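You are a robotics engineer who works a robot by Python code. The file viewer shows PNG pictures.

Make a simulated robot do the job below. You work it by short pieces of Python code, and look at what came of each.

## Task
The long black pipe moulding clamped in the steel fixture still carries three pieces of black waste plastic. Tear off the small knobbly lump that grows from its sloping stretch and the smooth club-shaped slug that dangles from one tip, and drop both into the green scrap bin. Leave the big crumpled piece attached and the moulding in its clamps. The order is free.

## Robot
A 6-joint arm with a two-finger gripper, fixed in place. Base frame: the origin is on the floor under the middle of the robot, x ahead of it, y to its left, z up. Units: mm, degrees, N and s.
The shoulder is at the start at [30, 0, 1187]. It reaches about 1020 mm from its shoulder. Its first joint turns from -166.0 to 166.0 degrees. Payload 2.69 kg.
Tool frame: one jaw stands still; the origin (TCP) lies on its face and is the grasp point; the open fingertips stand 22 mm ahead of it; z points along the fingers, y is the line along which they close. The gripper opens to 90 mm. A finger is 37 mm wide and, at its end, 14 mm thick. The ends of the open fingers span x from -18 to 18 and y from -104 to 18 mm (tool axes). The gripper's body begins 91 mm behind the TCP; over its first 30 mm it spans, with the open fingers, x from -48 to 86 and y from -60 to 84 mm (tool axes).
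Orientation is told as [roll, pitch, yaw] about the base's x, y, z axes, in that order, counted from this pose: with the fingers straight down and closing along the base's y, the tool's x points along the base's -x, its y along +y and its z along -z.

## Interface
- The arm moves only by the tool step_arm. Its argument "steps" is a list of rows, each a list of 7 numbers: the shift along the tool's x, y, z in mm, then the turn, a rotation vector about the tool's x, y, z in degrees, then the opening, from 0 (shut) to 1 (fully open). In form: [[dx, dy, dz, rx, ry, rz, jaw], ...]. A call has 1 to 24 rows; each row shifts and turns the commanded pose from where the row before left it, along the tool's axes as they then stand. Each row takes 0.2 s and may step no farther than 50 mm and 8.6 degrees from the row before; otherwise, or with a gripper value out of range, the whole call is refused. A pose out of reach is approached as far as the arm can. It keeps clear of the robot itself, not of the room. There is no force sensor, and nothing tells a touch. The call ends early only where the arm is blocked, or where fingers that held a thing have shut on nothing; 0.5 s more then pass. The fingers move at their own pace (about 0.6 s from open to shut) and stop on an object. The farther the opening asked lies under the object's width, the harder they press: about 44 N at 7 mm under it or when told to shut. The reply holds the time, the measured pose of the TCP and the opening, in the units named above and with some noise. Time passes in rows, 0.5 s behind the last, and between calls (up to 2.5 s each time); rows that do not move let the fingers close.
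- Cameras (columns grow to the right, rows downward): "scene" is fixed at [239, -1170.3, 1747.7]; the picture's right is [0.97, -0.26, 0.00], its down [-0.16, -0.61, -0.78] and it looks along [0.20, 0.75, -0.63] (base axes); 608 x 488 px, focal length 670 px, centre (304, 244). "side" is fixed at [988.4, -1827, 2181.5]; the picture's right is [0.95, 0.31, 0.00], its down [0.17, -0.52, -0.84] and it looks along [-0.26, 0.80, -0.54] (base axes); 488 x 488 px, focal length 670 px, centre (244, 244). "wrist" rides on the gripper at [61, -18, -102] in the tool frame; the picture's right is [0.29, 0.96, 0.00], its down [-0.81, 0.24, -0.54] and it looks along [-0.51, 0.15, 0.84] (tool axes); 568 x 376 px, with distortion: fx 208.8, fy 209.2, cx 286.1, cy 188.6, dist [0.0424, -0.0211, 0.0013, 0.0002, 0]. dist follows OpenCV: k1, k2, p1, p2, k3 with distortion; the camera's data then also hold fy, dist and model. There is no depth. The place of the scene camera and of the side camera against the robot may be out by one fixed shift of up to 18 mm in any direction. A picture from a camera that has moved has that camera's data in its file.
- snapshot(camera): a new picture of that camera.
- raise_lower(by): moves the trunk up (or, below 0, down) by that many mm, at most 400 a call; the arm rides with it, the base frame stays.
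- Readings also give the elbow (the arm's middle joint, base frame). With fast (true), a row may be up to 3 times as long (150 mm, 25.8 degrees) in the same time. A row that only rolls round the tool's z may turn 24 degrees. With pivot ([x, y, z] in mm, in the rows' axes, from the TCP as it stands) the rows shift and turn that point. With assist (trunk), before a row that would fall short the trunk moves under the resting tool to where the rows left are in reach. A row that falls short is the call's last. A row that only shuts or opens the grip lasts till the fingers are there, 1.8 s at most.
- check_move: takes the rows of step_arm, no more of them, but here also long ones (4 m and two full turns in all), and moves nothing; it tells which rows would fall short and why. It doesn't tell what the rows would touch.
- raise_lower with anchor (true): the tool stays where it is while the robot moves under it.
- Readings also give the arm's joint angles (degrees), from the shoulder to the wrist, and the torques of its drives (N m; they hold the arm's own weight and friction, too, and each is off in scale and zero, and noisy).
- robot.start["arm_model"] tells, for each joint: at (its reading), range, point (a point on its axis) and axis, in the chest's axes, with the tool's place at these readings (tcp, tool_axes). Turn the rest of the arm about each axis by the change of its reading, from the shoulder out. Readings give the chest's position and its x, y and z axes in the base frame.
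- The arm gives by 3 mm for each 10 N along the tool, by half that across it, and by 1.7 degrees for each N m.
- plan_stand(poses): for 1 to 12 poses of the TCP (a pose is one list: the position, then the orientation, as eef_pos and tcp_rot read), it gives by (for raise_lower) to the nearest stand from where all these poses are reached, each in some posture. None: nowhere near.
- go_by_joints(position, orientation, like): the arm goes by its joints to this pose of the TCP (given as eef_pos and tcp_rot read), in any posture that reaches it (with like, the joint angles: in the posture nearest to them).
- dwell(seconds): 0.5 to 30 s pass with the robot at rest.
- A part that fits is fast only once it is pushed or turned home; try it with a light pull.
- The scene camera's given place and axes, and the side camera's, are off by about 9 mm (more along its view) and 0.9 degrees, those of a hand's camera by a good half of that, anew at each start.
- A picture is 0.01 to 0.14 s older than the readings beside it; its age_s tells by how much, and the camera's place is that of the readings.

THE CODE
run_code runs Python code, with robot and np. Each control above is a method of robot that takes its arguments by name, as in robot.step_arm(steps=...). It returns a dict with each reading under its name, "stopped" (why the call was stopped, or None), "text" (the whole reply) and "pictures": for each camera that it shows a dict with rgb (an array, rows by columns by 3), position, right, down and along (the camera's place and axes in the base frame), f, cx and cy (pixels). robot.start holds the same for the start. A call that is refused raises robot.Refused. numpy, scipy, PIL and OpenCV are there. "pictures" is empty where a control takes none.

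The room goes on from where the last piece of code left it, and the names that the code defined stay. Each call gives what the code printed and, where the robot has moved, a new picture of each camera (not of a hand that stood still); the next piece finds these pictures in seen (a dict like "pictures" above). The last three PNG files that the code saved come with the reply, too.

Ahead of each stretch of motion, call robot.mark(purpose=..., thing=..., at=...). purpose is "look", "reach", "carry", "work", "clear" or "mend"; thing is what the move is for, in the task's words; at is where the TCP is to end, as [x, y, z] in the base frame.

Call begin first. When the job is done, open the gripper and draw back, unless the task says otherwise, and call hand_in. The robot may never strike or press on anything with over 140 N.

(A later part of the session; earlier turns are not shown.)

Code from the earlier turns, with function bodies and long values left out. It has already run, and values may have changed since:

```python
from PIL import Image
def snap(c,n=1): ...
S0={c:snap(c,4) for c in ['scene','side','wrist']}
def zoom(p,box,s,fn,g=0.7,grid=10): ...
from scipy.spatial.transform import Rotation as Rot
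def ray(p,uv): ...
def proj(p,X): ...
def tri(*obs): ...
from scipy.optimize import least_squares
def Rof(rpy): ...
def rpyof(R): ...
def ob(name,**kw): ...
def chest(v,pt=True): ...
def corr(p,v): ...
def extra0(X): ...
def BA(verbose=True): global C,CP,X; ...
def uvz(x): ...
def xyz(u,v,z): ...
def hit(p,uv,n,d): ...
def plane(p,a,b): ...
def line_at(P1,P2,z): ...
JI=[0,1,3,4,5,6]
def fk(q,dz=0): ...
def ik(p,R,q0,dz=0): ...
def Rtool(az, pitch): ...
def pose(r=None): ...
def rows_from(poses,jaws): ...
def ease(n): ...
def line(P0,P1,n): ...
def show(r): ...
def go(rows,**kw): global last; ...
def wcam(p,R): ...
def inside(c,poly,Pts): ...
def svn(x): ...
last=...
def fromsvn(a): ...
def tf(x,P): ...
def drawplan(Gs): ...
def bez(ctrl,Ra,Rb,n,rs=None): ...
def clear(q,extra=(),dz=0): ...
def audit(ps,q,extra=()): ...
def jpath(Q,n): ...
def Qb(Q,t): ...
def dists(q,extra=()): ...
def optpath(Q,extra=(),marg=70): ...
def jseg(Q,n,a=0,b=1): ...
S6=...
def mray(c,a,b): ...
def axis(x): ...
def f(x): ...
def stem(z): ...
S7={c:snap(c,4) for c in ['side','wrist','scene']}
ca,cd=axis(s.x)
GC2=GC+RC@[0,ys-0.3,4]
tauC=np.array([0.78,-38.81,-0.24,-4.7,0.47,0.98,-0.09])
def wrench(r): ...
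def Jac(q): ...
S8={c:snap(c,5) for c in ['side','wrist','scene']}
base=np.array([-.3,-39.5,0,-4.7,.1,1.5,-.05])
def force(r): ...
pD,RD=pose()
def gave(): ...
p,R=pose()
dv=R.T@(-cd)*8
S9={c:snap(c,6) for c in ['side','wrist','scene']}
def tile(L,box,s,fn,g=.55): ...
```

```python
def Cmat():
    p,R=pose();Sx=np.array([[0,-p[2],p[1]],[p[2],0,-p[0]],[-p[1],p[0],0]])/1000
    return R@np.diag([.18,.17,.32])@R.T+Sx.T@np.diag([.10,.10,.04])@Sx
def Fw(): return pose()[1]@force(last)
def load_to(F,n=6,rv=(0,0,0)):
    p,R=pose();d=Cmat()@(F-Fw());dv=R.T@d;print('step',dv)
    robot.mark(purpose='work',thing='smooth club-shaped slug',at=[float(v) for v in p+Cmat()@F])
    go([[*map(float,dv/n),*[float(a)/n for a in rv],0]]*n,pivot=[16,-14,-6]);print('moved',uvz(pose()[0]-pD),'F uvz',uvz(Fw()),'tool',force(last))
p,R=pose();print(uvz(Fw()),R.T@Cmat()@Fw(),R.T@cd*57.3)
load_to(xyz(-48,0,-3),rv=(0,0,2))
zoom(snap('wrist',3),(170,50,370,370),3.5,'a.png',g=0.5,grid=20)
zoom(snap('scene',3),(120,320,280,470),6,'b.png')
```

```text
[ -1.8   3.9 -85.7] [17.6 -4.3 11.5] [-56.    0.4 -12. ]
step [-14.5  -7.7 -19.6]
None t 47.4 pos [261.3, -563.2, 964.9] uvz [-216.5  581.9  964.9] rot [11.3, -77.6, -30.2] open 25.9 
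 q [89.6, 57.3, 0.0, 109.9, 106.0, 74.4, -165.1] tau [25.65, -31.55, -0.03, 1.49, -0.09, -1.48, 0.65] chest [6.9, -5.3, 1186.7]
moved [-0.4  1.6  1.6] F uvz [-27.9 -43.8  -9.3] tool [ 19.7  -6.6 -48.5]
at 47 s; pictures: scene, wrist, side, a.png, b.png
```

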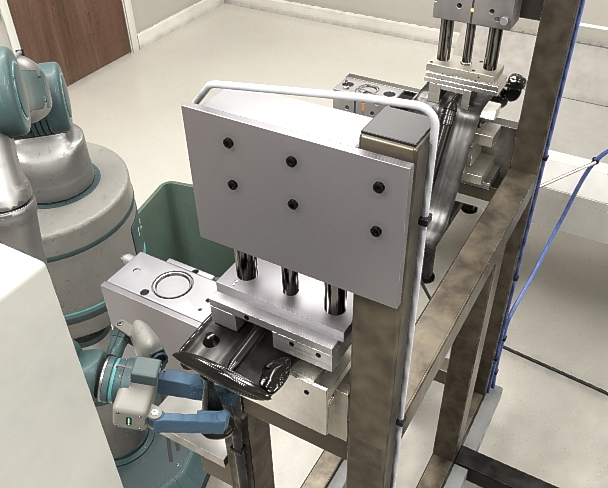

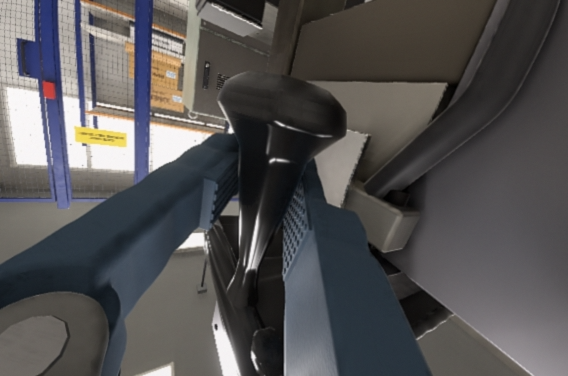

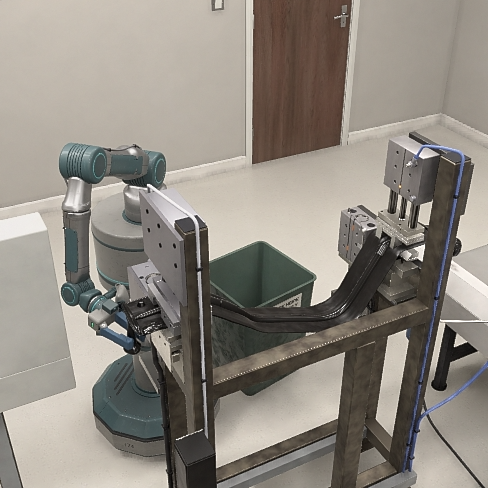

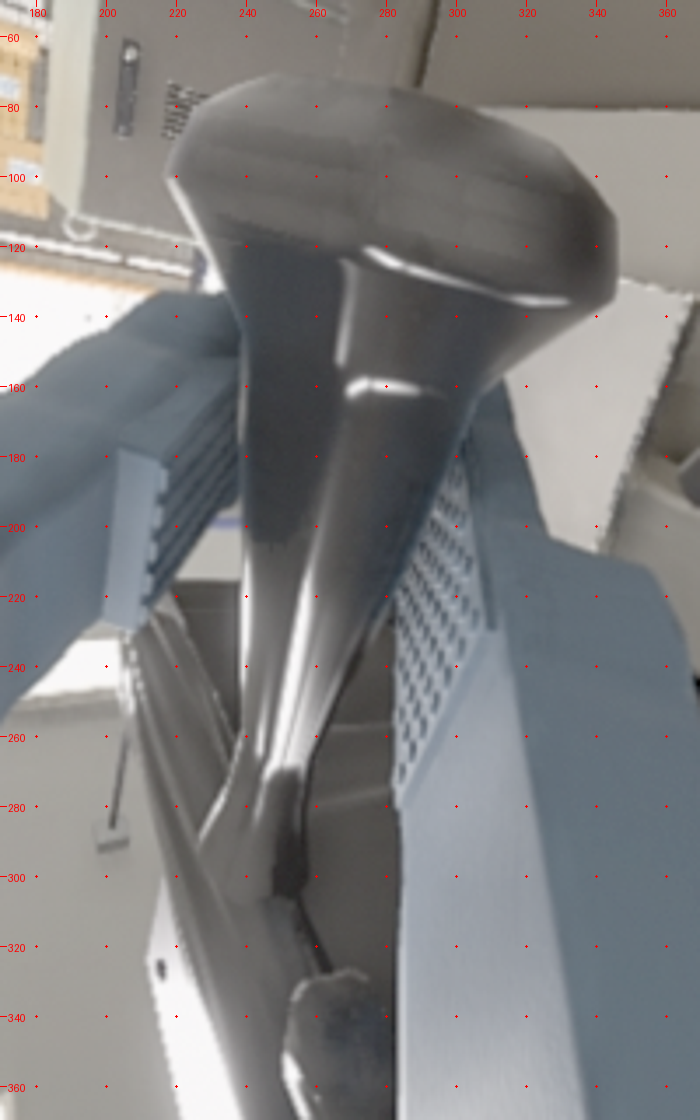

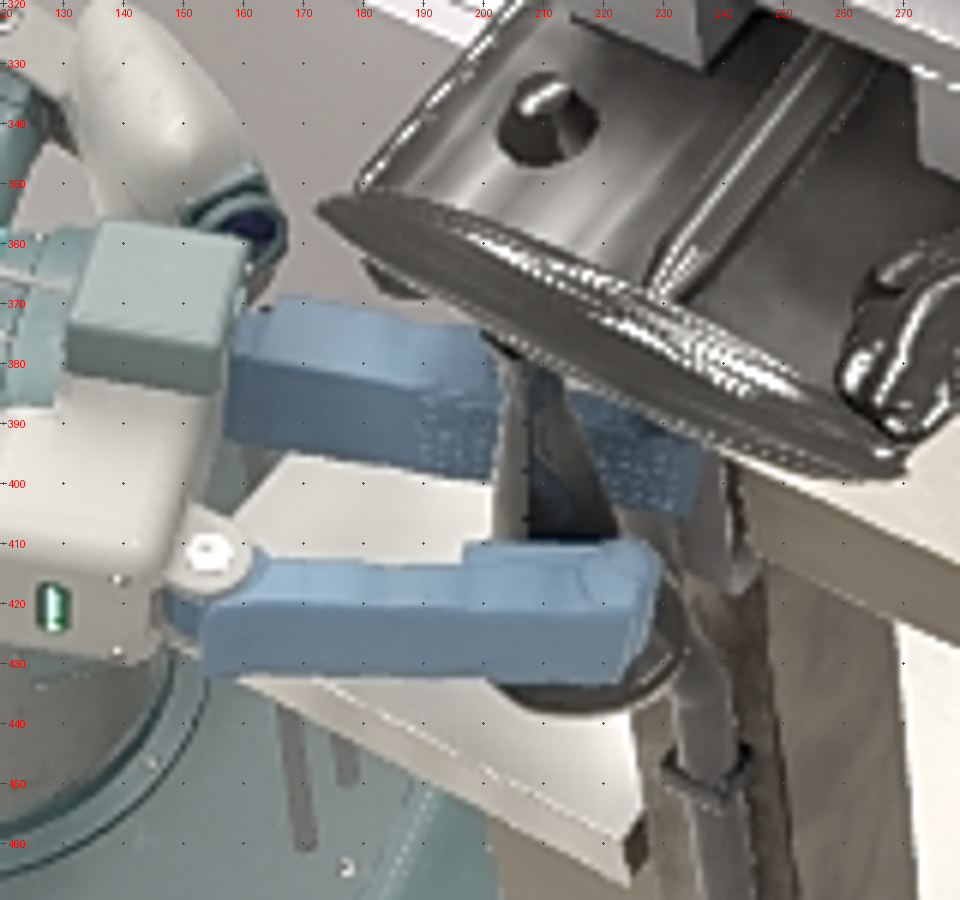

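```python
ST=[([259.7,-563.7,965.5],[16.7,-76.2,-40.7],[87.9,56.1,0,112.7,112.8,72.3,-165.5],list(tauC),None),
([259.8,-563.7,965.2],[14.5,-76.6,-38.9],[87.8,56.4,0,112.6,113.5,72.4,-166.2],[3.69,-13.81,0.02,0.23,-0.5,-4.62,-0.07],(11.7,-.1,.1)),
([260.4,-564.4,963.4],[10.5,-76.5,-34.9],[87.9,56.5,0,112.1,113.4,71.9,-166.7],[16.6,-16.07,.11,-7.11,4.09,-6.49,-.64],(.2,-10.2,0)),
([260.4,-564.5,963.4],[10.1,-76.4,-34.7],[88,56.8,0,111.5,113.1,71.8,-166.2],[27.31,-8.32,.8,-9.15,7.43,-9.86,-.79],(4.4,-4.8,0)),
([260.4,-561.8,963.3],[5.9,-76.7,-21.2],[89.5,58.2,0,106.2,101.6,73.2,-162.8],[22.67,-8.76,.6,-3.58,1.72,-8.68,-.42],(.7,8.7,-3.4)),
([260.4,-561.4,963.1],[4.2,-77.2,-18.6],[90,58.2,0,106.3,100.3,74.2,-163.4],[27.71,-14.98,.13,.4,-.72,-6.32,.2],(-2.8,6.6,-10)),
([262.1,-562.7,963.3],[-2.1,-77.1,-17.3],[88.5,57.2,0,110,107.5,73,-168.1],[.74,-9.19,.67,6.09,-3.87,-4.61,1.06],(-.4,7.8,16)),
([262.3,-562.9,963.1],[-3.5,-77.2,-16],[88.4,57.4,0,109.9,108.1,72.8,-168.5],[.47,9.9,.4,9.6,-4.75,-8.6,.99],(7.8,0,1.7)),
(last['eef_pos'],last['tcp_rot'],last['joint angles'],last['joint torques'],(-14.5,-7.7,-19.6))]
cmd=GC2.copy();D=[];F=[];Rp=None
for p_,r_,q_,t_,d_ in ST:
    if d_: cmd=cmd+Rp@d_
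    Rp=Rof(r_);D.append(uvz(cmd-p_));F.append(uvz(Rp@force({'joint torques':t_,'joint angles':q_})));print(D[-1],F[-1],Rp.T@(cmd-p_))
D=np.array(D);F=np.array(F);K=np.linalg.lstsq(D,F,rcond=None)[0].T;print(K,'\n',D@K.T-F)
```

```text
[-1.7  1.4 -0.3] [-1.9 -0.1 -1.9] [ 0.  -2.1  0.8]
[ -2.   -1.3 -11.4] [ -9.2   6.1 -47.8] [11.5 -2.1  0.7]
[-11.5   1.2 -10.4] [-33.9  10.3 -51.9] [ 10.3 -11.7  -0.5]
[-16.1   1.8 -14.9] [-54.2  12.1 -70.8] [ 14.7 -16.4  -0.4]
[-11.   -2.6 -14.3] [-39.8  -2.4 -63.5] [15.5 -8.7 -4.2]
[-10.1 -13.4  -9. ] [-37.9 -28.8 -45.4] [ 12.4  -2.2 -14.3]
[  4.3  -5.9 -12.2] [  0.6  -4.4 -50.7] [12.6  6.5 -0.7]
[  4.2  -6.2 -20. ] [ -1.8   3.9 -85.7] [20.2  6.7  0.7]
[ -8.4 -16.9  -3.2] [-27.9 -43.8  -9.3] [  7.1  -0.4 -17.8]
[[ 2.7  0.3  0.6]
 [ 0.4  2.5 -0.9]
 [ 0.3 -0.2  4.4]] 
 [[-2.4  3.5 -0.4]
 [-3.4 -0.4 -2.8]
 [-2.9 -2.5  2. ]
 [ 2.5 -0.7 -0.4]
 [ 0.8  4.1 -2.6]
 [ 1.4 -1.3  5.4]
 [ 2.   1.3 -0.1]
 [-0.6 -1.2  0.9]
 [-1.6  0.4 -3.9]]
at 47 s; pictures: none, as the robot has not moved
```

```python
def load_to(Fu,n=6,rv=(0,0,0)):
    global cmd
    p,R=pose();tgt=p+xyz(*np.linalg.solve(K,Fu));dv=R.T@(tgt-cmd);print('step',dv)
    robot.mark(purpose='work',thing='smooth club-shaped slug',at=[float(v) for v in tgt])
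    go([[*map(float,dv/n),*[float(a)/n for a in rv],0]]*n);cmd=tgt;print('moved',uvz(pose()[0]-pD),'F uvz',uvz(Fw()),'tool',force(last))
load_to([-60,3,6])
zoom(snap('wrist',3),(170,50,370,370),3.5,'a.png',g=0.5,grid=20)
zoom(snap('scene',3),(120,320,280,470),6,'b.png')
```

```text
step [-10.4 -23.2  11.9]
None t 48.8 pos [260.9, -562.8, 964.0] uvz [-216.5  581.3  964. ] rot [14.9, -76.9, -34.1] open 25.8 
 q [89.3, 57.9, 0.0, 108.2, 106.0, 73.3, -162.7] tau [35.64, -58.32, -0.3, -24.15, 15.28, -1.53, 0.44] chest [4.7, 3.2, 1186.8]
moved [-0.4  1.1  0.7] F uvz [-65.4   0.7  12.2] tool [ -9.3 -58.7 -29.9]
at 49 s; pictures: scene, wrist, side, a.png, b.png
```

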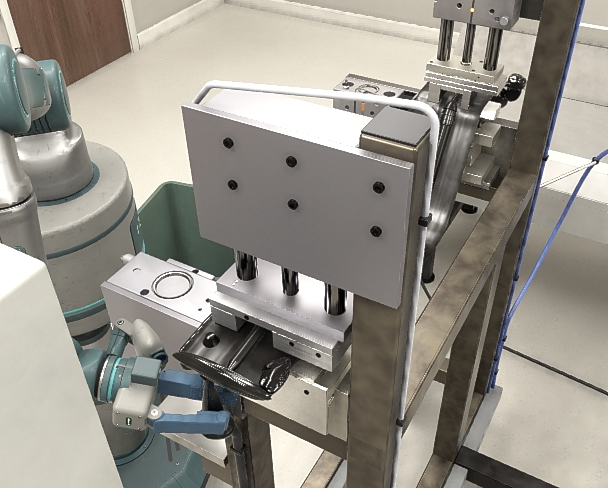

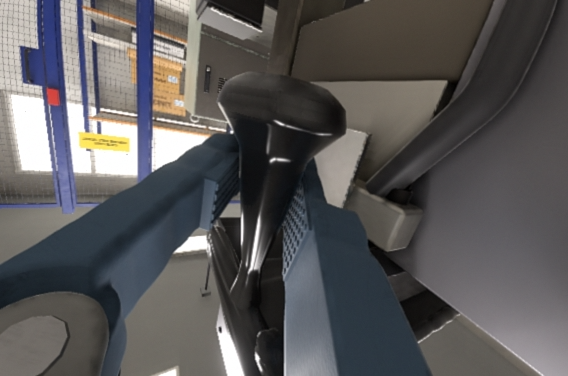

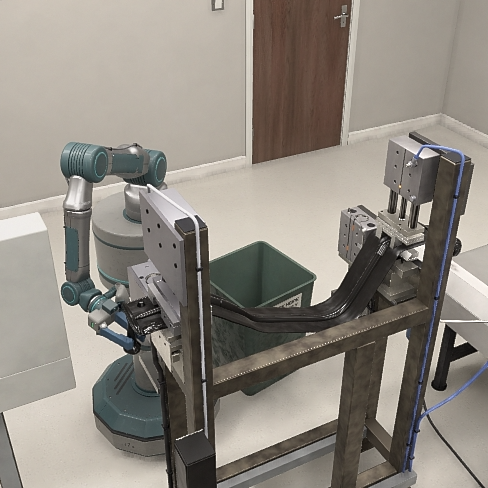

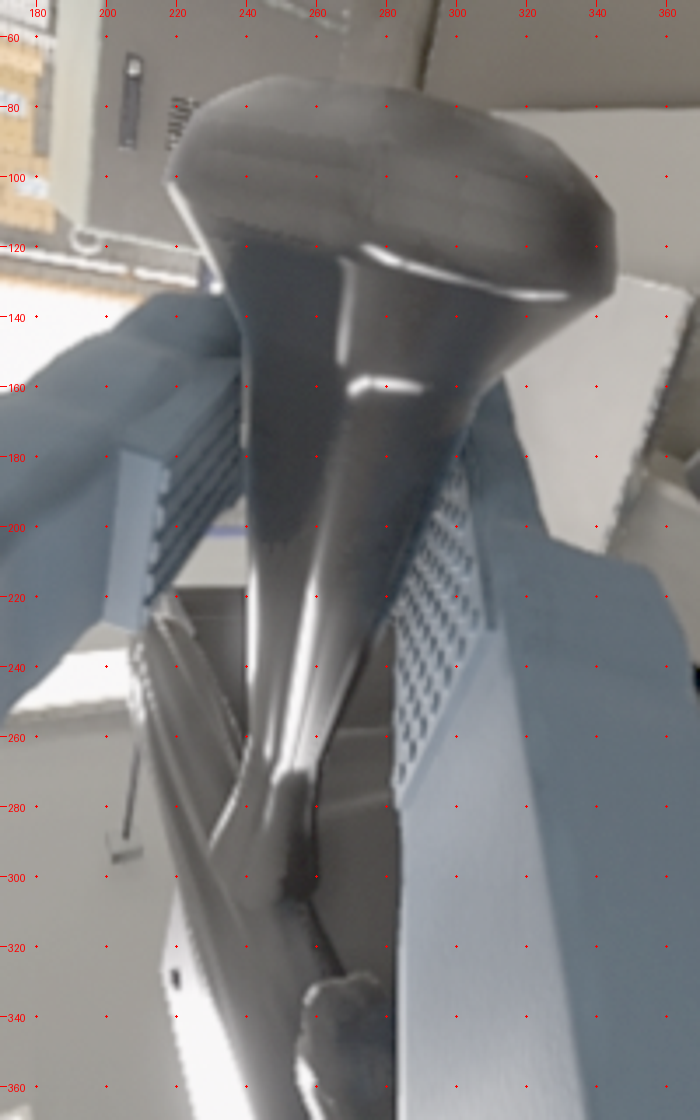

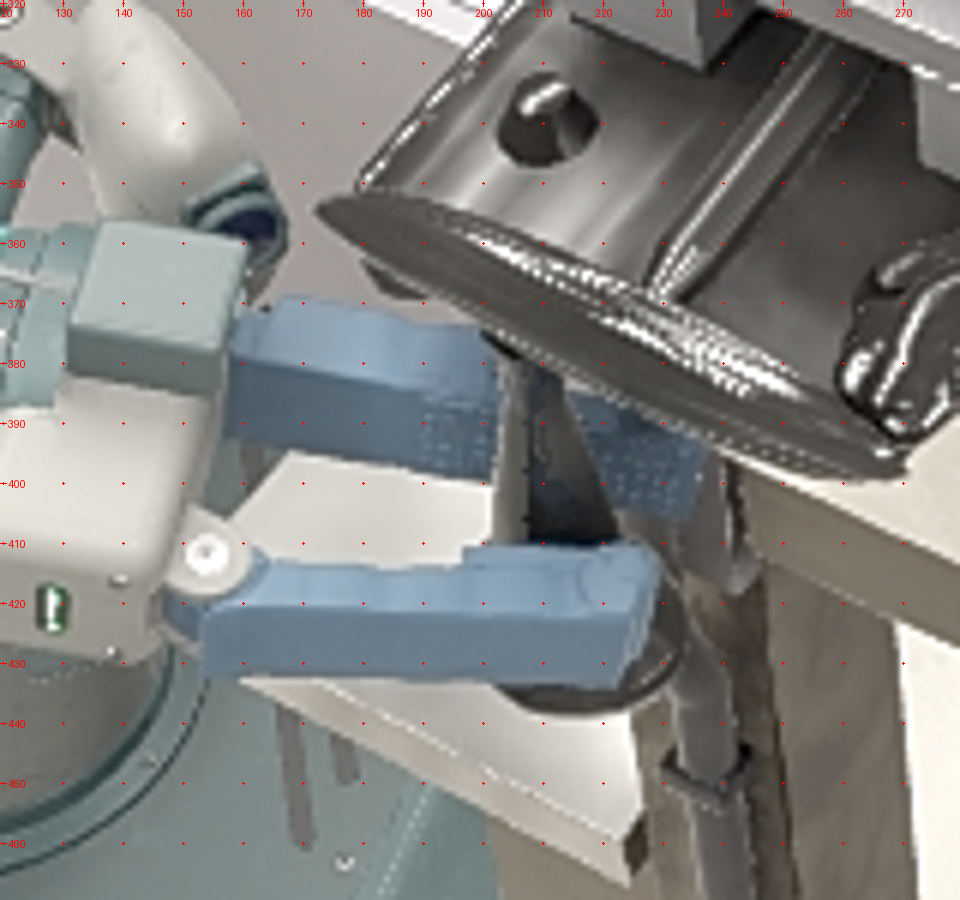

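```python
p,R=pose();print(R.T@cd*57.3)
def load_to(Fu,n=6,rv=(0,0,0),piv=(16,-14,-6)):
    global cmd
    p,R=pose();tgt=p+xyz(*np.linalg.solve(K,Fu));piv=np.array(piv,float)
    R1=R@Rot.from_rotvec(np.radians(rv)).as_matrix();tgt=tgt+R@piv-R1@piv
    robot.mark(purpose='work',thing='smooth club-shaped slug',at=[float(v) for v in tgt])
    go(rows_from(line((cmd,R),(tgt,R1),n),[0]*n));cmd=tgt;print('moved',uvz(pose()[0]-pD),'F uvz',uvz(Fw()),'tool',force(last),'axis',pose()[1].T@cd*57.3)
load_to([-15,0,-30],n=7,rv=(0,0,11))
zoom(snap('wrist',3),(170,50,370,370),3.5,'a.png',g=0.5,grid=20)
zoom(snap('scene',3),(120,320,280,470),6,'b.png')
```

```text
[-55.9   4.5 -11.8]
None t 50.3 pos [260.5, -565.1, 963.9] uvz [-218.4  582.7  963.9] rot [33.7, -75.0, -55.5] open 27.2 
 q [88.6, 57.5, 0.0, 110.1, 109.2, 73.3, -159.5] tau [14.78, -26.47, 0.75, -6.93, 5.43, -3.56, 3.62] chest [2.2, 1.2, 1186.9]
moved [-2.3  2.4  0.6] F uvz [-28.4   3.  -31. ] tool [ 27.8 -31.6  -1.8] axis [-55.3   9.5 -11.7]
at 50 s; pictures: scene, wrist, side, a.png, b.png
```

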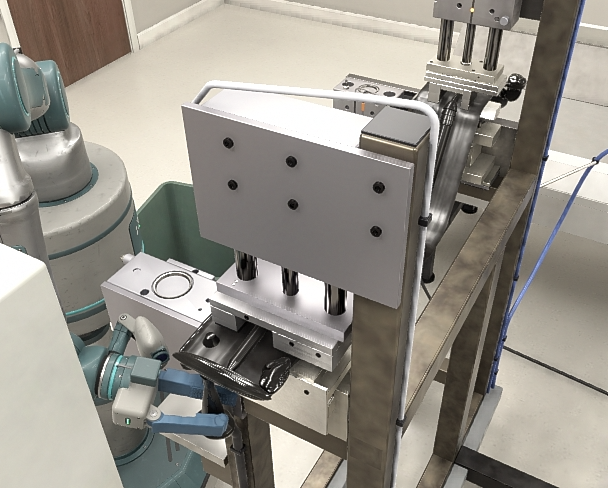

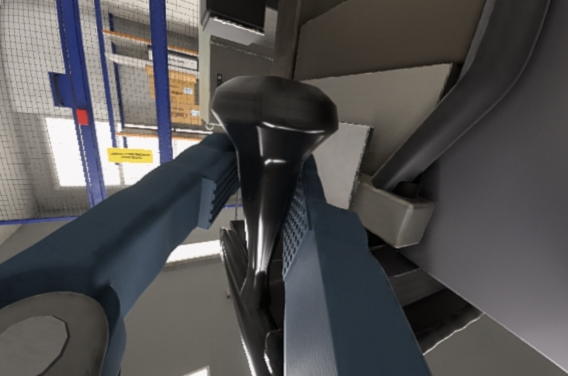

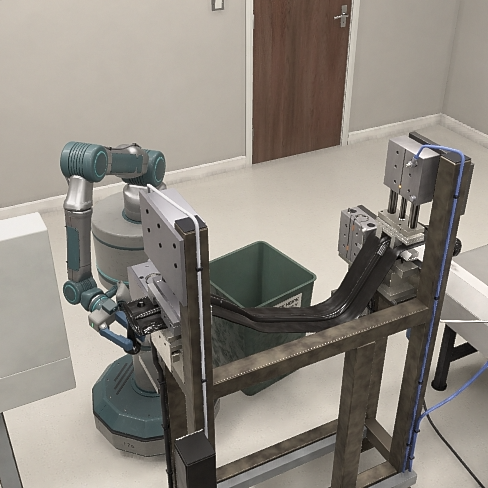

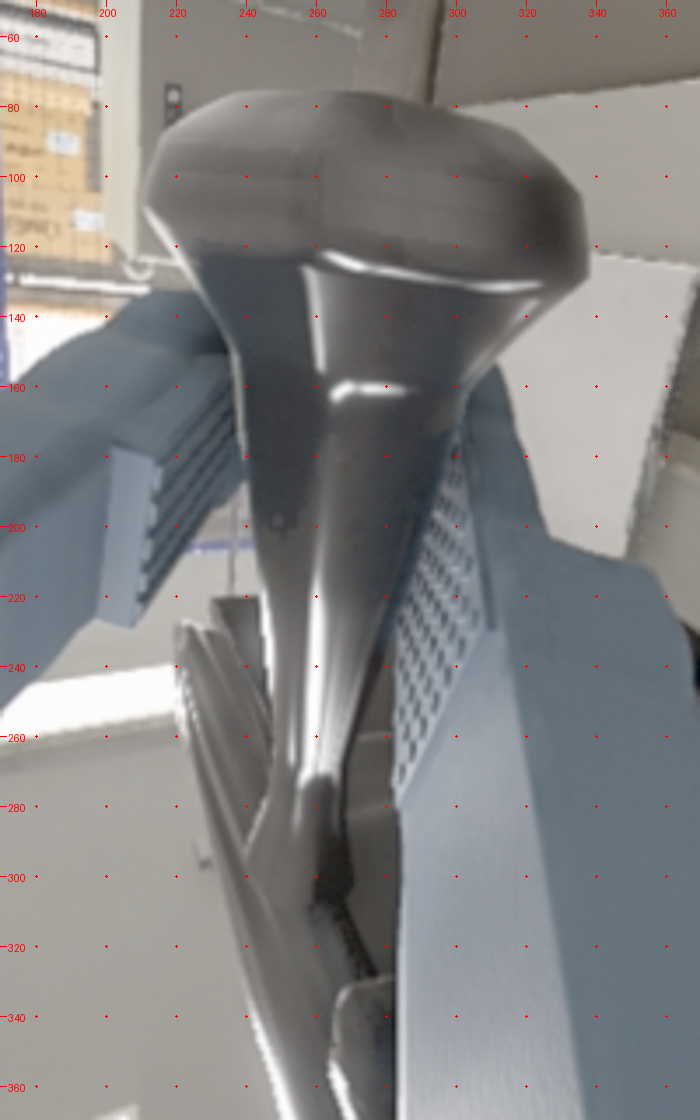

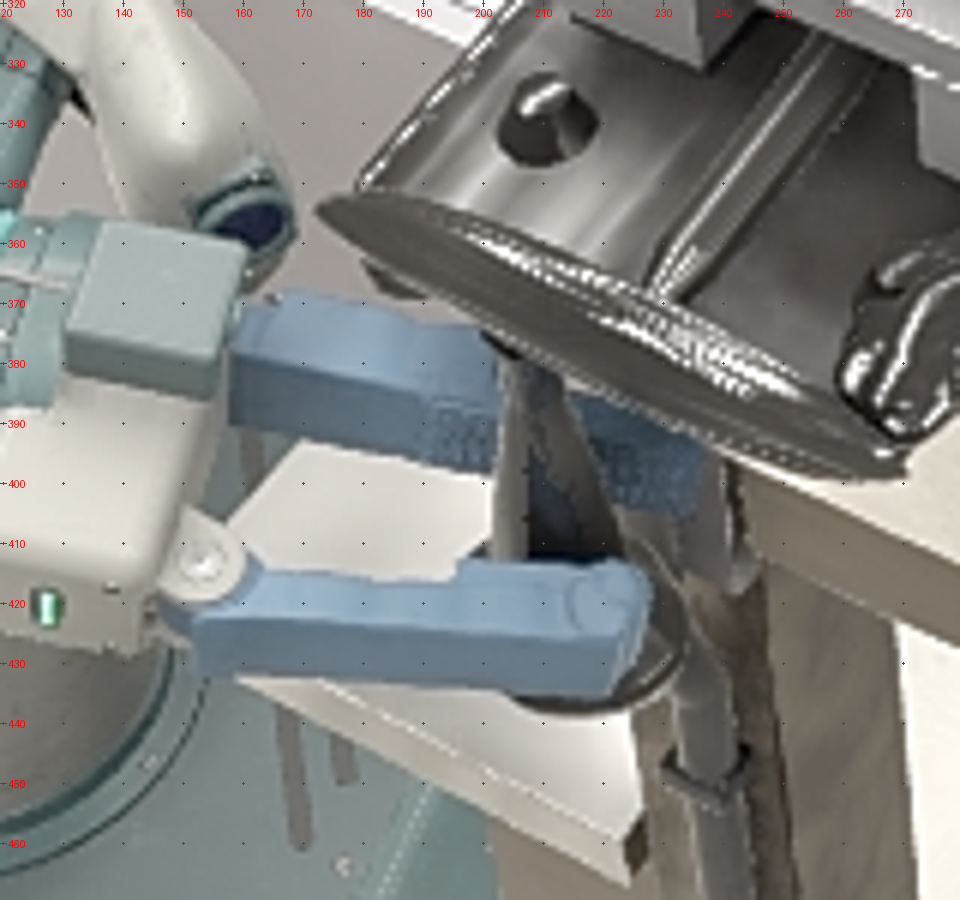

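```python
def gave(): return np.linalg.norm(pose()[0]-pD)>8 and np.linalg.norm(force(last))<25
Rcmd=pose()[1]@Rot.from_rotvec([0,0,np.radians(6)]).as_matrix()
def load_to(Fu,n=6,rv=(0,0,0),pa=None):
    global cmd,Rcmd
    p,R=pose();tgt=(p if pa is None else pa)+xyz(*np.linalg.solve(K,Fu))
    R1=Rcmd@Rot.from_rotvec(np.radians(rv)).as_matrix()
    robot.mark(purpose='work',thing='smooth club-shaped slug',at=[float(v) for v in tgt])
    go(rows_from(line((cmd,Rcmd),(tgt,R1),n),[0]*n));cmd=tgt;Rcmd=R1;print('moved',uvz(pose()[0]-pD),'F uvz',uvz(Fw()),'tool',force(last),'axis',pose()[1].T@cd*57.3)
pa=np.array([260.9,-563,964.])
load_to([-5,45,-25],n=6,rv=(0,0,-11),pa=pa)
if not gave(): load_to([40,-5,-20],n=5)
zoom(snap('wrist',3),(170,50,370,370),3.5,'a.png',g=0.5,grid=20)
zoom(snap('scene',3),(120,320,280,470),6,'b.png')
```

```text
None t 51.9 pos [260.6, -563.9, 962.7] uvz [-217.5  581.9  962.7] rot [18.0, -74.8, -39.3] open 26.2 
 q [87.9, 56.8, 0.0, 109.8, 108.9, 70.6, -162.0] tau [-4.36, -37.62, -0.29, -15.78, 5.53, -1.09, -0.62] chest [-2.8, 3.1, 1186.5]
moved [-1.4  1.6 -0.6] F uvz [-10.3  40.9 -18.2] tool [  7.1 -26.8  36.7] axis [-55.3   5.9 -13.6]
None t 53.1 pos [260.4, -564.5, 961.4] uvz [-218.1  582.2  961.4] rot [9.3, -76.3, -30.7] open 26.4 
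 q [88.0, 56.2, 0.0, 112.2, 110.3, 72.4, -167.0] tau [-16.85, -17.43, 0.5, 10.45, -10.37, 0.73, 0.86] chest [-0.9, -7.6, 1186.7]
moved [-1.9  1.9 -1.9] F uvz [ 33.7  -6.9 -25.3] tool [24.2 32.7 12.9] axis [-55.8   3.4 -12.7]
at 53 s; pictures: scene, wrist, side, a.png, b.png
```

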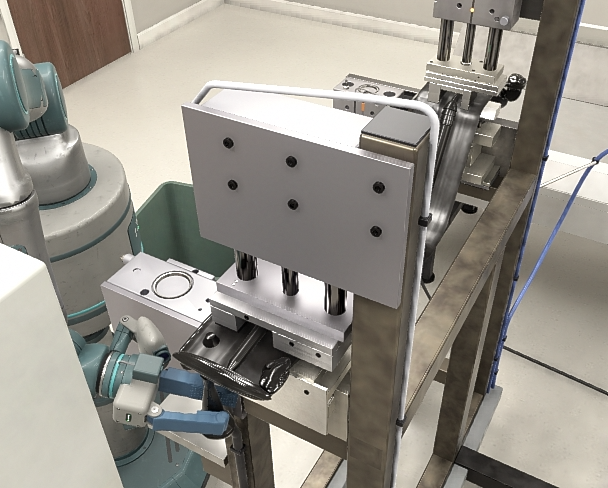

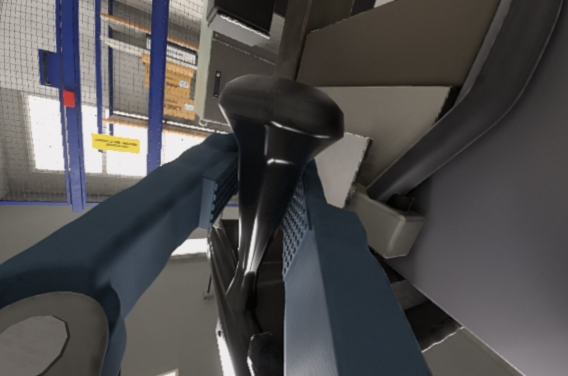

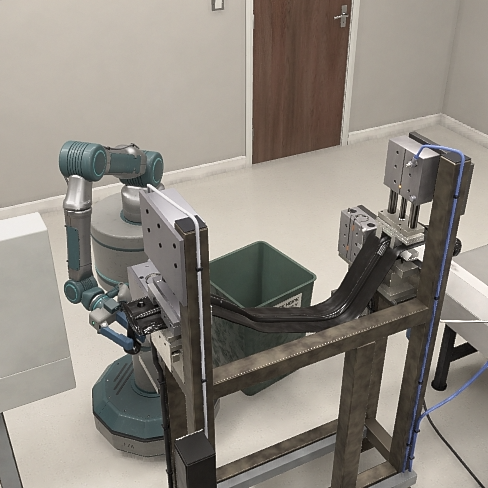

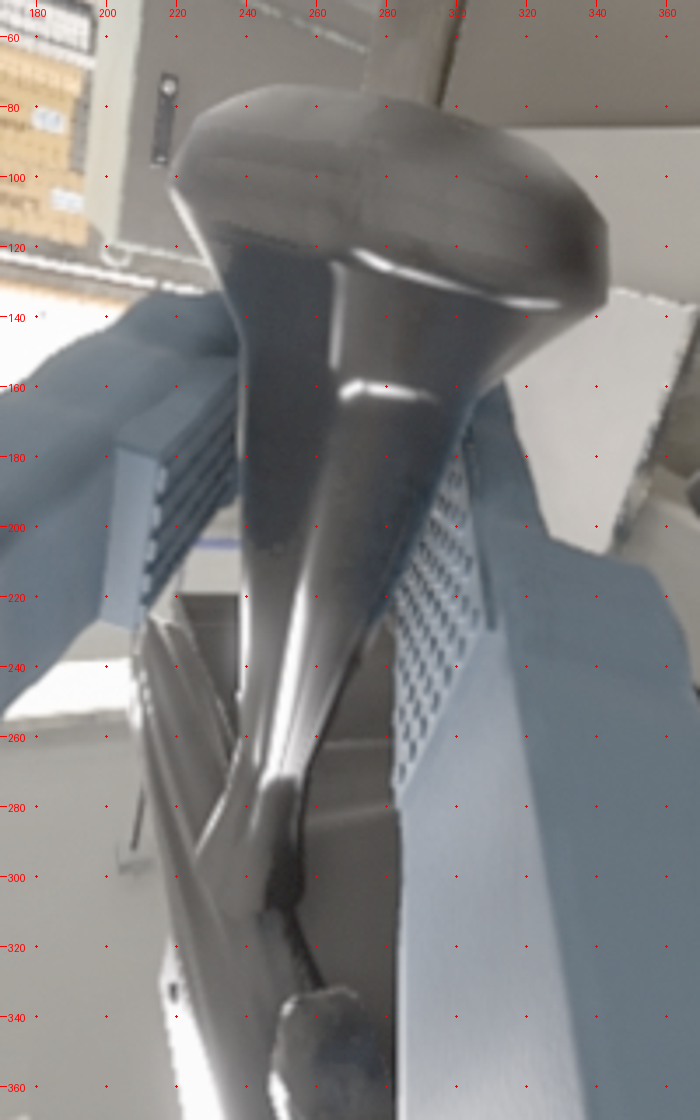

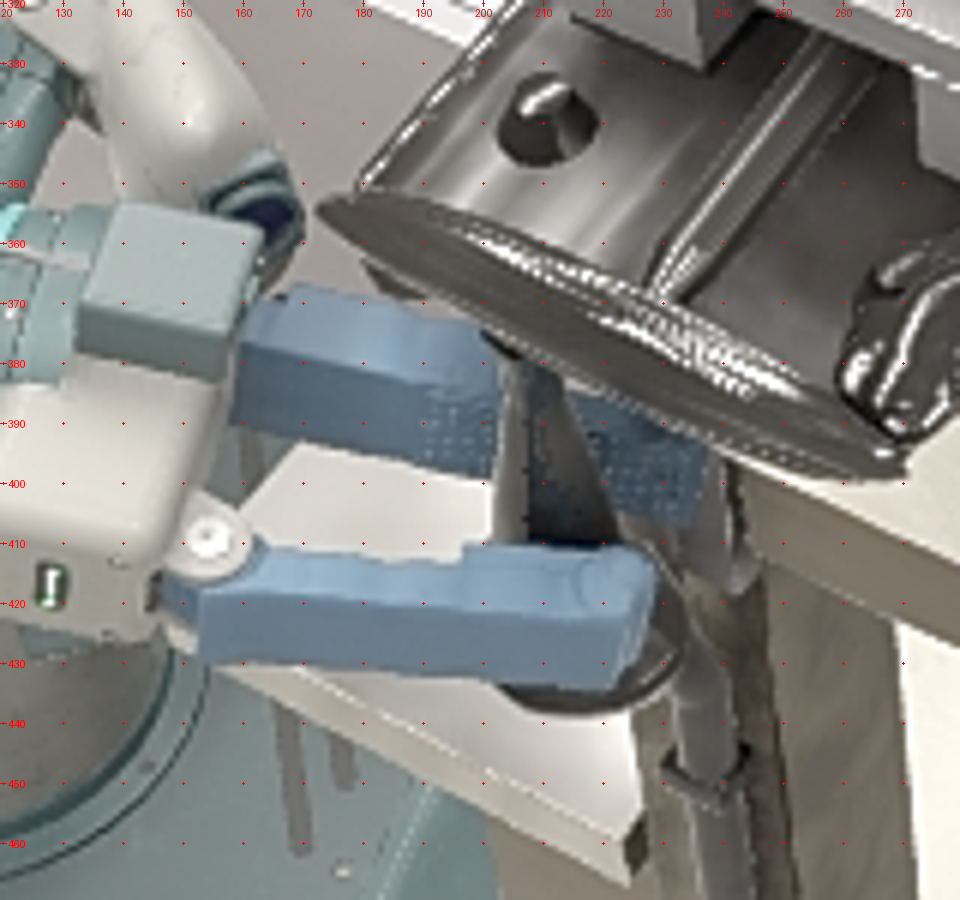

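```python
ST2=[(s[0],s[1],s[2],s[3],xyz(*d)) for s,d in zip(ST,D)]
CHS=[(1.1,-3),(.6,-1.3),(.9,1.6),(2.9,4.9),(3.7,2.9),(5.3,-1.9),(.9,-3.4),(-.1,-.2),(6.9,-5.3),(4.7,3.2),(-2.8,3.1),(-.9,-7.6)]
def off(p0,Fu,p1): return np.array(p0)+xyz(*np.linalg.solve(K,Fu))-p1
ST2+=[([260.9,-562.8,964],[14.9,-76.9,-34.1],[89.3,57.9,0,108.2,106,73.3,-162.7],[35.64,-58.32,0,-24.15,15.28,-1.53,.44],off([261.3,-563.2,964.9],[-60,3,6],[260.9,-562.8,964])),
([260.6,-563.9,962.7],[18,-74.8,-39.3],[87.9,56.8,0,109.8,108.9,70.6,-162],[-4.36,-37.62,0,-15.78,5.53,-1.09,-.62],off(pa,[-5,45,-25],[260.6,-563.9,962.7])),
(last['eef_pos'],last['tcp_rot'],last['joint angles'],last['joint torques'],cmd-pose()[0])]
print(last['text'])
def model(x,verbose=False,extra=True):
    s=x[:5];c=x[5];cz=x[6];ex=x[7:9]*extra;b=x[9:14];ch0=x[14:16];r=[]
    for i,((p_,r_,q_,t_,d_),ch) in enumerate(zip(ST2,CHS)):
        Ft=x[16+3*i:19+3*i];R=Rof(r_);Fx=R@Ft;M=np.cross(np.array(p_)/1000,Fx);th=M*[c,c,cz]/1186
        dm=R@(Ft*[.15+ex[0],.15+ex[1],.3])+np.cross(th,p_)
        tm=s*(Jac(q_)[:5,:3]@Ft)+b
        rr=np.r_[(dm-d_)/.9,(tm-np.array(t_)[JI][:5])/[1.2,1.5,1.,.8,.5],(ch0+1186*np.array([-th[1],th[0]])-ch)/.8];r.append(rr)
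        if verbose: print(uvz(Fx),round(np.linalg.norm(Fx)),rr)
    return np.concatenate(r+[(b-base[JI][:5])/[1,1.5,1,.2,.2],(s-1)/.4,ex/.1,[(cz-.05)/.1]])
for extra in (False,True):
    x0=np.r_[1,1,1,1,.6,.13,.05,0,0,base[JI][:5],.7,-3.3,np.zeros(3*len(ST2))]
    s=least_squares(model,x0,kwargs={'extra':extra})
    print(extra,s.cost,np.round(s.x[:16],3).tolist());model(s.x,True,extra)
```

```text
time_s: 53.1
eef_pos: [260.4, -564.5, 961.4]
tcp_rot: [9.3, -76.3, -30.7]
opening: 26.4
joint angles: [88.0, 56.2, 0.0, 112.2, 110.3, 72.4, -167.0]
joint torques: [-16.85, -17.43, 0.5, 10.45, -10.37, 0.73, 0.86]
elbow: [42.0, -358.3, 1379.0]
joints allow a turn about the tool's z of: [330.0, 0.0]
trunk travel left (down, up): [-256.0, 284.0]
chest position: [-0.9, -7.6, 1186.7]
chest axes: [[1.0, -0.0008, 0.0009], [0.0008, 1.0, 0.0066], [-0.0009, -0.0066, 1.0]]
False 141.3096805350604 [0.627, 0.641, 0.41, 0.523, 0.409, 0.069, -0.055, -102.983, 284.048, 1.436, -38.231, -6.098, 0.439, 1.324, 1.158, -3.032]
[-1.3  2.4 -2.3] 4 [ 0.8  1.6 -0.3  0.6  0.7 -1.6  0.2  0.3 -0.   0.3]
[ -3.8 -13.7 -63.4] 65 [ 1.  -0.   1.   0.9 -0.1  0.5 -0.7 -0.5  0.3  0.3]
[-47.7  -1.9 -66.6] 82 [ 1.6  0.9 -1.6  1.6 -1.3  1.6 -0.1  0.8  1.7  0.1]
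[-78.2  -0.9 -93. ] 122 [ 0.6 -0.6 -2.1  1.4 -1.9  2.4 -1.   1.   0.3 -0.9]
[-52.4 -16.3 -88.8] 104 [-0.8 -1.  -0.5 -0.4 -0.5  0.7 -0.1  0.1 -1.2 -1. ]
[-44.3 -50.8 -65.2] 94 [-2.6 -1.3  0.6 -2.8  0.6 -0.6  0.1 -0.  -1.1  1.4]
[ 19.1 -33.2 -68.8] 79 [-0.9 -1.8  2.  -0.9  0.8 -0.2 -1.5 -0.5 -0.4  0.7]
[  19.4  -39.7 -114.8] 123 [-0.1 -2.7  1.9  0.1 -0.1  1.  -2.2 -1.2  0.2 -1.4]
[-34.2 -56.7 -21.8] 70 [-2.6 -0.2  3.1 -3.2  2.4 -3.2  0.4 -1.3 -2.3  2.6]
[-115.3   37.6   16.3] 122 [-0.3  1.4 -3.9  0.4 -0.8 -1.2 -0.7  2.4  0.4  0.4]
[-16.2  54.2 -15.1] 59 [ 1.9 -0.5 -3.2  2.8 -1.5  2.4 -1.2  2.4  2.4 -2.8]
[ 77.8 -38.  -29. ] 91 [-2.3 -2.2  2.2 -2.8  0.9 -0.4  0.1 -1.2 -0.4  0.4]
True 79.85865226397415 [1.076, 1.386, 0.832, 1.03, 0.897, 0.121, -0.067, 0.202, 0.171, 1.507, -37.23, -5.752, 0.364, 1.291, 0.866, -2.451]
[-0.8  1.9 -0.5] 2 [ 0.5  1.5  0.1  0.6  0.9 -1.6  0.3  0.5 -0.4  1. ]
[ -2.2  -5.8 -28.5] 29 [ 0.7  0.1  0.6  0.5  0.  -0.  -0.4 -0.4  0.   0.6]
[-25.3  -0.8 -30.1] 39 [ 0.8  0.5 -2.1  0.4 -1.5  1.   0.3  0.5  1.4  0. ]
[-41.3  -1.6 -42.1] 59 [-0.8 -1.  -2.6 -0.4 -2.3  1.7 -0.5  0.4  0.2 -1.5]
[-28.7 -12.6 -38.8] 50 [-1.  -0.6 -1.  -0.6 -0.9  0.6  0.1 -0.1 -0.8 -1.7]
[-27.1 -37.5 -25.6] 53 [-0.5 -0.5  0.1 -0.3 -0.   0.4 -0.2  0.3  0.1  0.4]
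[  9.4 -17.4 -30.1] 36 [-0.7 -1.1  1.7 -0.3  1.  -0.3 -1.3 -0.1 -0.4  1. ]
[ 10.  -18.7 -51.7] 56 [-0.2 -1.9  1.1 -0.1 -0.1  0.4 -1.8 -0.9  0.1 -1.4]
[-22.  -43.8  -4.8] 49 [ 0.2  0.2  3.1  0.2  2.  -1.2 -0.2 -0.8 -0.9  1.8]
[-61.4  12.3   9. ] 63 [-1.   0.4 -3.3 -0.3 -1.2 -0.6 -1.   1.6  0.6 -0.2]
[ -5.9  38.9 -10.4] 41 [-1.1 -1.1 -2.8 -0.4 -0.9  0.7 -0.6  1.9  0.8 -1.5]
[ 40.6 -17.7 -11.9] 46 [-1.5 -1.   2.3 -1.3  1.5 -0.1  0.1 -0.2 -0.6  1.5]
at 53 s; pictures: none, as the robot has not moved
```

```python
CHS2=[np.array(c) for c in CHS];CHW=[.8]*len(CHS)
CHS2[2]=np.array([.0015,.0019])*1186;CHW[2]=.15;CHS2[-1]=np.array([-.0009,-.0066])*1186;CHW[-1]=.15
JS=[Jac(s[2])[:5,:3] for s in ST2]
def model(x,verbose=False,kfree=0.02):
    s=np.exp(x[:5]);c=x[5];k=x[6];cj=x[7:12]**2;b=x[12:17];ch0=x[17:19];d0=x[19:22];r=[]
    for i,((p_,r_,q_,t_,d_),ch) in enumerate(zip(ST2,CHS2)):
        Ft=x[22+3*i:25+3*i];R=Rof(r_);Fx=R@Ft;M=np.cross(np.array(p_)/1000,Fx);th=M*[c,c,.05*s[0]]/1186;J=JS[i]
        dm=R@(k*Ft*[.15,.15,.3]+J.T@(cj*(J@Ft)))+np.cross(th,p_)
        tm=s*(J@Ft)+b
        rr=np.r_[(dm-d_-d0)/1.,(tm-np.array(t_)[JI][:5])/[1.5,1.5,1.2,1,.7],(ch0+1186*np.array([-th[1],th[0]])-ch)/CHW[i]];r.append(rr)
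        if verbose: print(uvz(Fx),round(np.linalg.norm(Fx)),rr)
    return np.concatenate(r+[(b-base[JI][:5])/[.6,1.2,.8,.2,.2],x[:5]/.25,[(k-1)/kfree,(c/s[1]-.1)/.007],(ch0-[.4,-4.05])/.25,d0/1.,cj/5])
for kf in (.02,1):
    x0=np.r_[0,0,0,0,0,.12,1,np.full(5,.5),base[JI][:5],.4,-4,0,0,0,np.zeros(3*len(ST2))]
    s=least_squares(model,x0,kwargs={'kfree':kf})
    print(kf,s.cost,'scales',np.round(np.exp(s.x[:5]),2).tolist(),'c,k',np.round(s.x[5:7],3).tolist(),'cj',np.round(s.x[7:12]**2,2).tolist(),s.x[12:22]);model(s.x,True,kf)
```

```text
0.02 30.17070203541419 scales [1.43, 1.72, 1.08, 1.3, 0.97] c,k [0.169, 0.992] cj [0.32, 0.37, 1.04, 0.0, 1.12] [ -0.5 -39.5  -5.1   0.    1.5   0.7  -3.8  -0.6  -0.5  -0.3]
[-3.   1.6 -2.1] 4 [ 0.3  1.1 -0.1  0.4  0.1 -1.1  0.4 -0.1 -0.4 -0.1]
[ -5.8  -2.4 -26.8] 27 [ 1.   1.   0.3  0.9 -0.1 -0.1  0.4 -0.3 -0.1  0.5]
[-24.2   3.3 -30. ] 39 [ 1.5  0.7 -1.   0.9 -0.7  0.5  1.1  0.1  0.2 -0.1]
[-37.1   4.  -41.2] 56 [ 0.4  0.  -0.7  0.4 -0.7  1.   0.6  0.2 -0.2 -0. ]
[-26.5  -5.4 -37.5] 46 [-0.4 -0.1  0.1 -0.1  0.2  0.2  0.8 -0.2 -1.2 -0.9]
[-23.2 -26.3 -25.1] 43 [-0.4 -0.6  0.4 -0.5  0.3  0.5  0.1  0.4  0.1  0.2]
[  3.7 -12.1 -27.3] 30 [-0.2 -0.   0.6  0.   0.3 -0.2 -0.4  0.1 -0.5  0.5]
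[  2.3 -11.4 -46.6] 48 [ 0.7 -0.1  0.   0.8 -0.1 -0.  -0.2 -0.4 -0.2 -0.9]
[-18.  -32.9  -6. ] 38 [-0.4 -0.2  2.3 -0.4  1.4 -0.5 -0.3 -0.3 -0.7  0.5]
[-48.8  13.1   2.1] 51 [-1.1 -0.8 -0.3 -1.   0.1 -0.3 -1.   0.4  0.3 -0.1]
[ -8.3  31.6 -12.3] 35 [-0.2 -1.  -1.3 -0.2 -0.5  0.6 -0.1  0.4  0.4 -1.5]
[ 28.2 -15.2  -9.9] 34 [-1.8 -0.3 -0.7 -0.7 -0.5  0.2  0.6 -0.2 -0.6 -0.2]
1 24.68102545953056 scales [1.11, 1.36, 0.85, 1.03, 0.77] c,k [0.132, 0.551] cj [0.34, 0.28, 0.97, 0.0, 1.43] [ -0.4 -39.5  -5.    0.    1.5   0.7  -3.8  -0.7  -0.5  -0.2]
[-3.8  2.  -2.7] 5 [ 0.4  1.1 -0.1  0.4  0.1 -1.1  0.4 -0.1 -0.4 -0.1]
[ -7.4  -2.5 -34. ] 35 [ 0.9  1.1  0.4  0.8 -0.1 -0.2  0.5 -0.4 -0.2  0.6]
[-31.    4.6 -38.1] 49 [ 1.1  0.9 -0.8  0.7 -0.7  0.4  1.2  0.   0.1  0. ]
[-47.4   6.1 -52.6] 71 [-0.   0.1 -0.6  0.  -0.6  0.8  0.7  0.1 -0.3  0.1]
[-33.8  -7.2 -47.4] 59 [-0.5 -0.2  0.2 -0.2  0.2  0.2  0.8 -0.2 -1.1 -1. ]
[-30.1 -36.  -30.8] 56 [ 0.1 -0.9  0.2 -0.1  0.2  0.8 -0.1  0.5  0.4 -0.1]
[  4.5 -15.6 -34.3] 38 [-0.1  0.   0.6  0.1  0.3 -0.2 -0.4  0.1 -0.4  0.4]
[  2.9 -13.7 -59. ] 61 [ 0.7 -0.   0.1  0.7 -0.  -0.2 -0.2 -0.4 -0.3 -0.9]
[-23.5 -45.6  -6.2] 52 [ 0.4 -0.5  1.9  0.3  1.2 -0.1 -0.5 -0.1 -0.2  0. ]
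[-62.3  15.9   2.8] 64 [-1.2 -0.9 -0.3 -1.1  0.1 -0.2 -1.   0.4  0.3 -0.2]
[-10.2  43.4 -16.9] 48 [-0.9 -0.8 -0.9 -0.8 -0.2  0.2  0.1  0.2 -0.1 -1. ]
[ 35.9 -19.4 -12.2] 43 [-1.5 -0.3 -0.8 -0.5 -0.5  0.2  0.5 -0.2 -0.5 -0.2]
at 53 s; pictures: none, as the robot has not moved
```

```python
xm=s.x.copy();sS=np.exp(xm[:5]);cS=xm[5];kS=xm[6];cjS=xm[7:12]**2;bS=xm[12:17];ch0S=xm[17:19]
def Cmat():
    p,R=pose();J=Jac(last['joint angles'])[:5,:3];cols=[]
    for Fx in np.eye(3):
        Ft=R.T@Fx;th=np.cross(p/1000,Fx)*[cS,cS,.05*sS[0]]/1186
        cols.append(R@(kS*Ft*[.15,.15,.3]+J.T@(cjS*(J@Ft)))+np.cross(th,p))
    return np.array(cols).T
def Fw():
    p,R=pose();J=Jac(last['joint angles'])[:5,:3]@R.T*sS[:,None];w=1/np.array([1.5,1.5,1.2,1,.7])
    Mx=np.cross(p/1000,np.eye(3)).T;A=np.vstack([J*w[:,None],cS*np.array([-Mx[1],Mx[0]])/.25])
    b=np.r_[(np.array(last['joint torques'])[JI][:5]-bS)*w,(np.array(last['chest axes'])[2,:2]*1186-ch0S)/.25]
    return np.linalg.lstsq(A,b,rcond=None)[0]
print(uvz(Fw()))
def load_to(F,n):
    global cmd
    p,R=pose();tgt=p+Cmat()@F;print('offset',uvz(tgt-p))
    robot.mark(purpose='work',thing='smooth club-shaped slug',at=[float(v) for v in tgt])
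    go(rows_from(line((cmd,Rcmd),(tgt,Rcmd),n),[0]*n));cmd=tgt;print('moved',uvz(pose()[0]-pD),'F uvz',uvz(Fw()),np.linalg.norm(Fw()),last['chest axes'][2])
def gave(): return np.linalg.norm(pose()[0]-pD)>10
load_to(xyz(-5,0,-78),7)
if not gave() and not last['stopped'] and np.linalg.norm(Fw())<85: load_to(xyz(-5,0,-95),3)
zoom(snap('wrist',3),(170,50,370,370),3.5,'a.png',g=0.5,grid=20)
zoom(snap('scene',3),(120,320,280,470),6,'b.png')
```

```text
[ 35.5 -20.1 -12.8]
offset [  1.4  -1.2 -25.8]
stopped in row 7: the arm was blocked; the commanded pose is now the measured one t 55.1 pos [260.8, -564.1, 960.5] uvz [-217.5  582.2  960.5] rot [3.7, -76.6, -25.0] open 25.9 
 q [88.3, 57.0, 0.0, 110.8, 109.7, 72.3, -167.3] tau [3.47, -34.73, 0.11, -8.71, 2.93, -0.6, 0.17] chest [1.6, -0.4, 1186.0]
moved [-1.4  1.9 -2.8] F uvz [-12.1  11.4 -12.2] 20.602614756722648 [0.0004, -0.0006, 1.0]
at 55 s; pictures: scene, wrist, side, a.png, b.png
```

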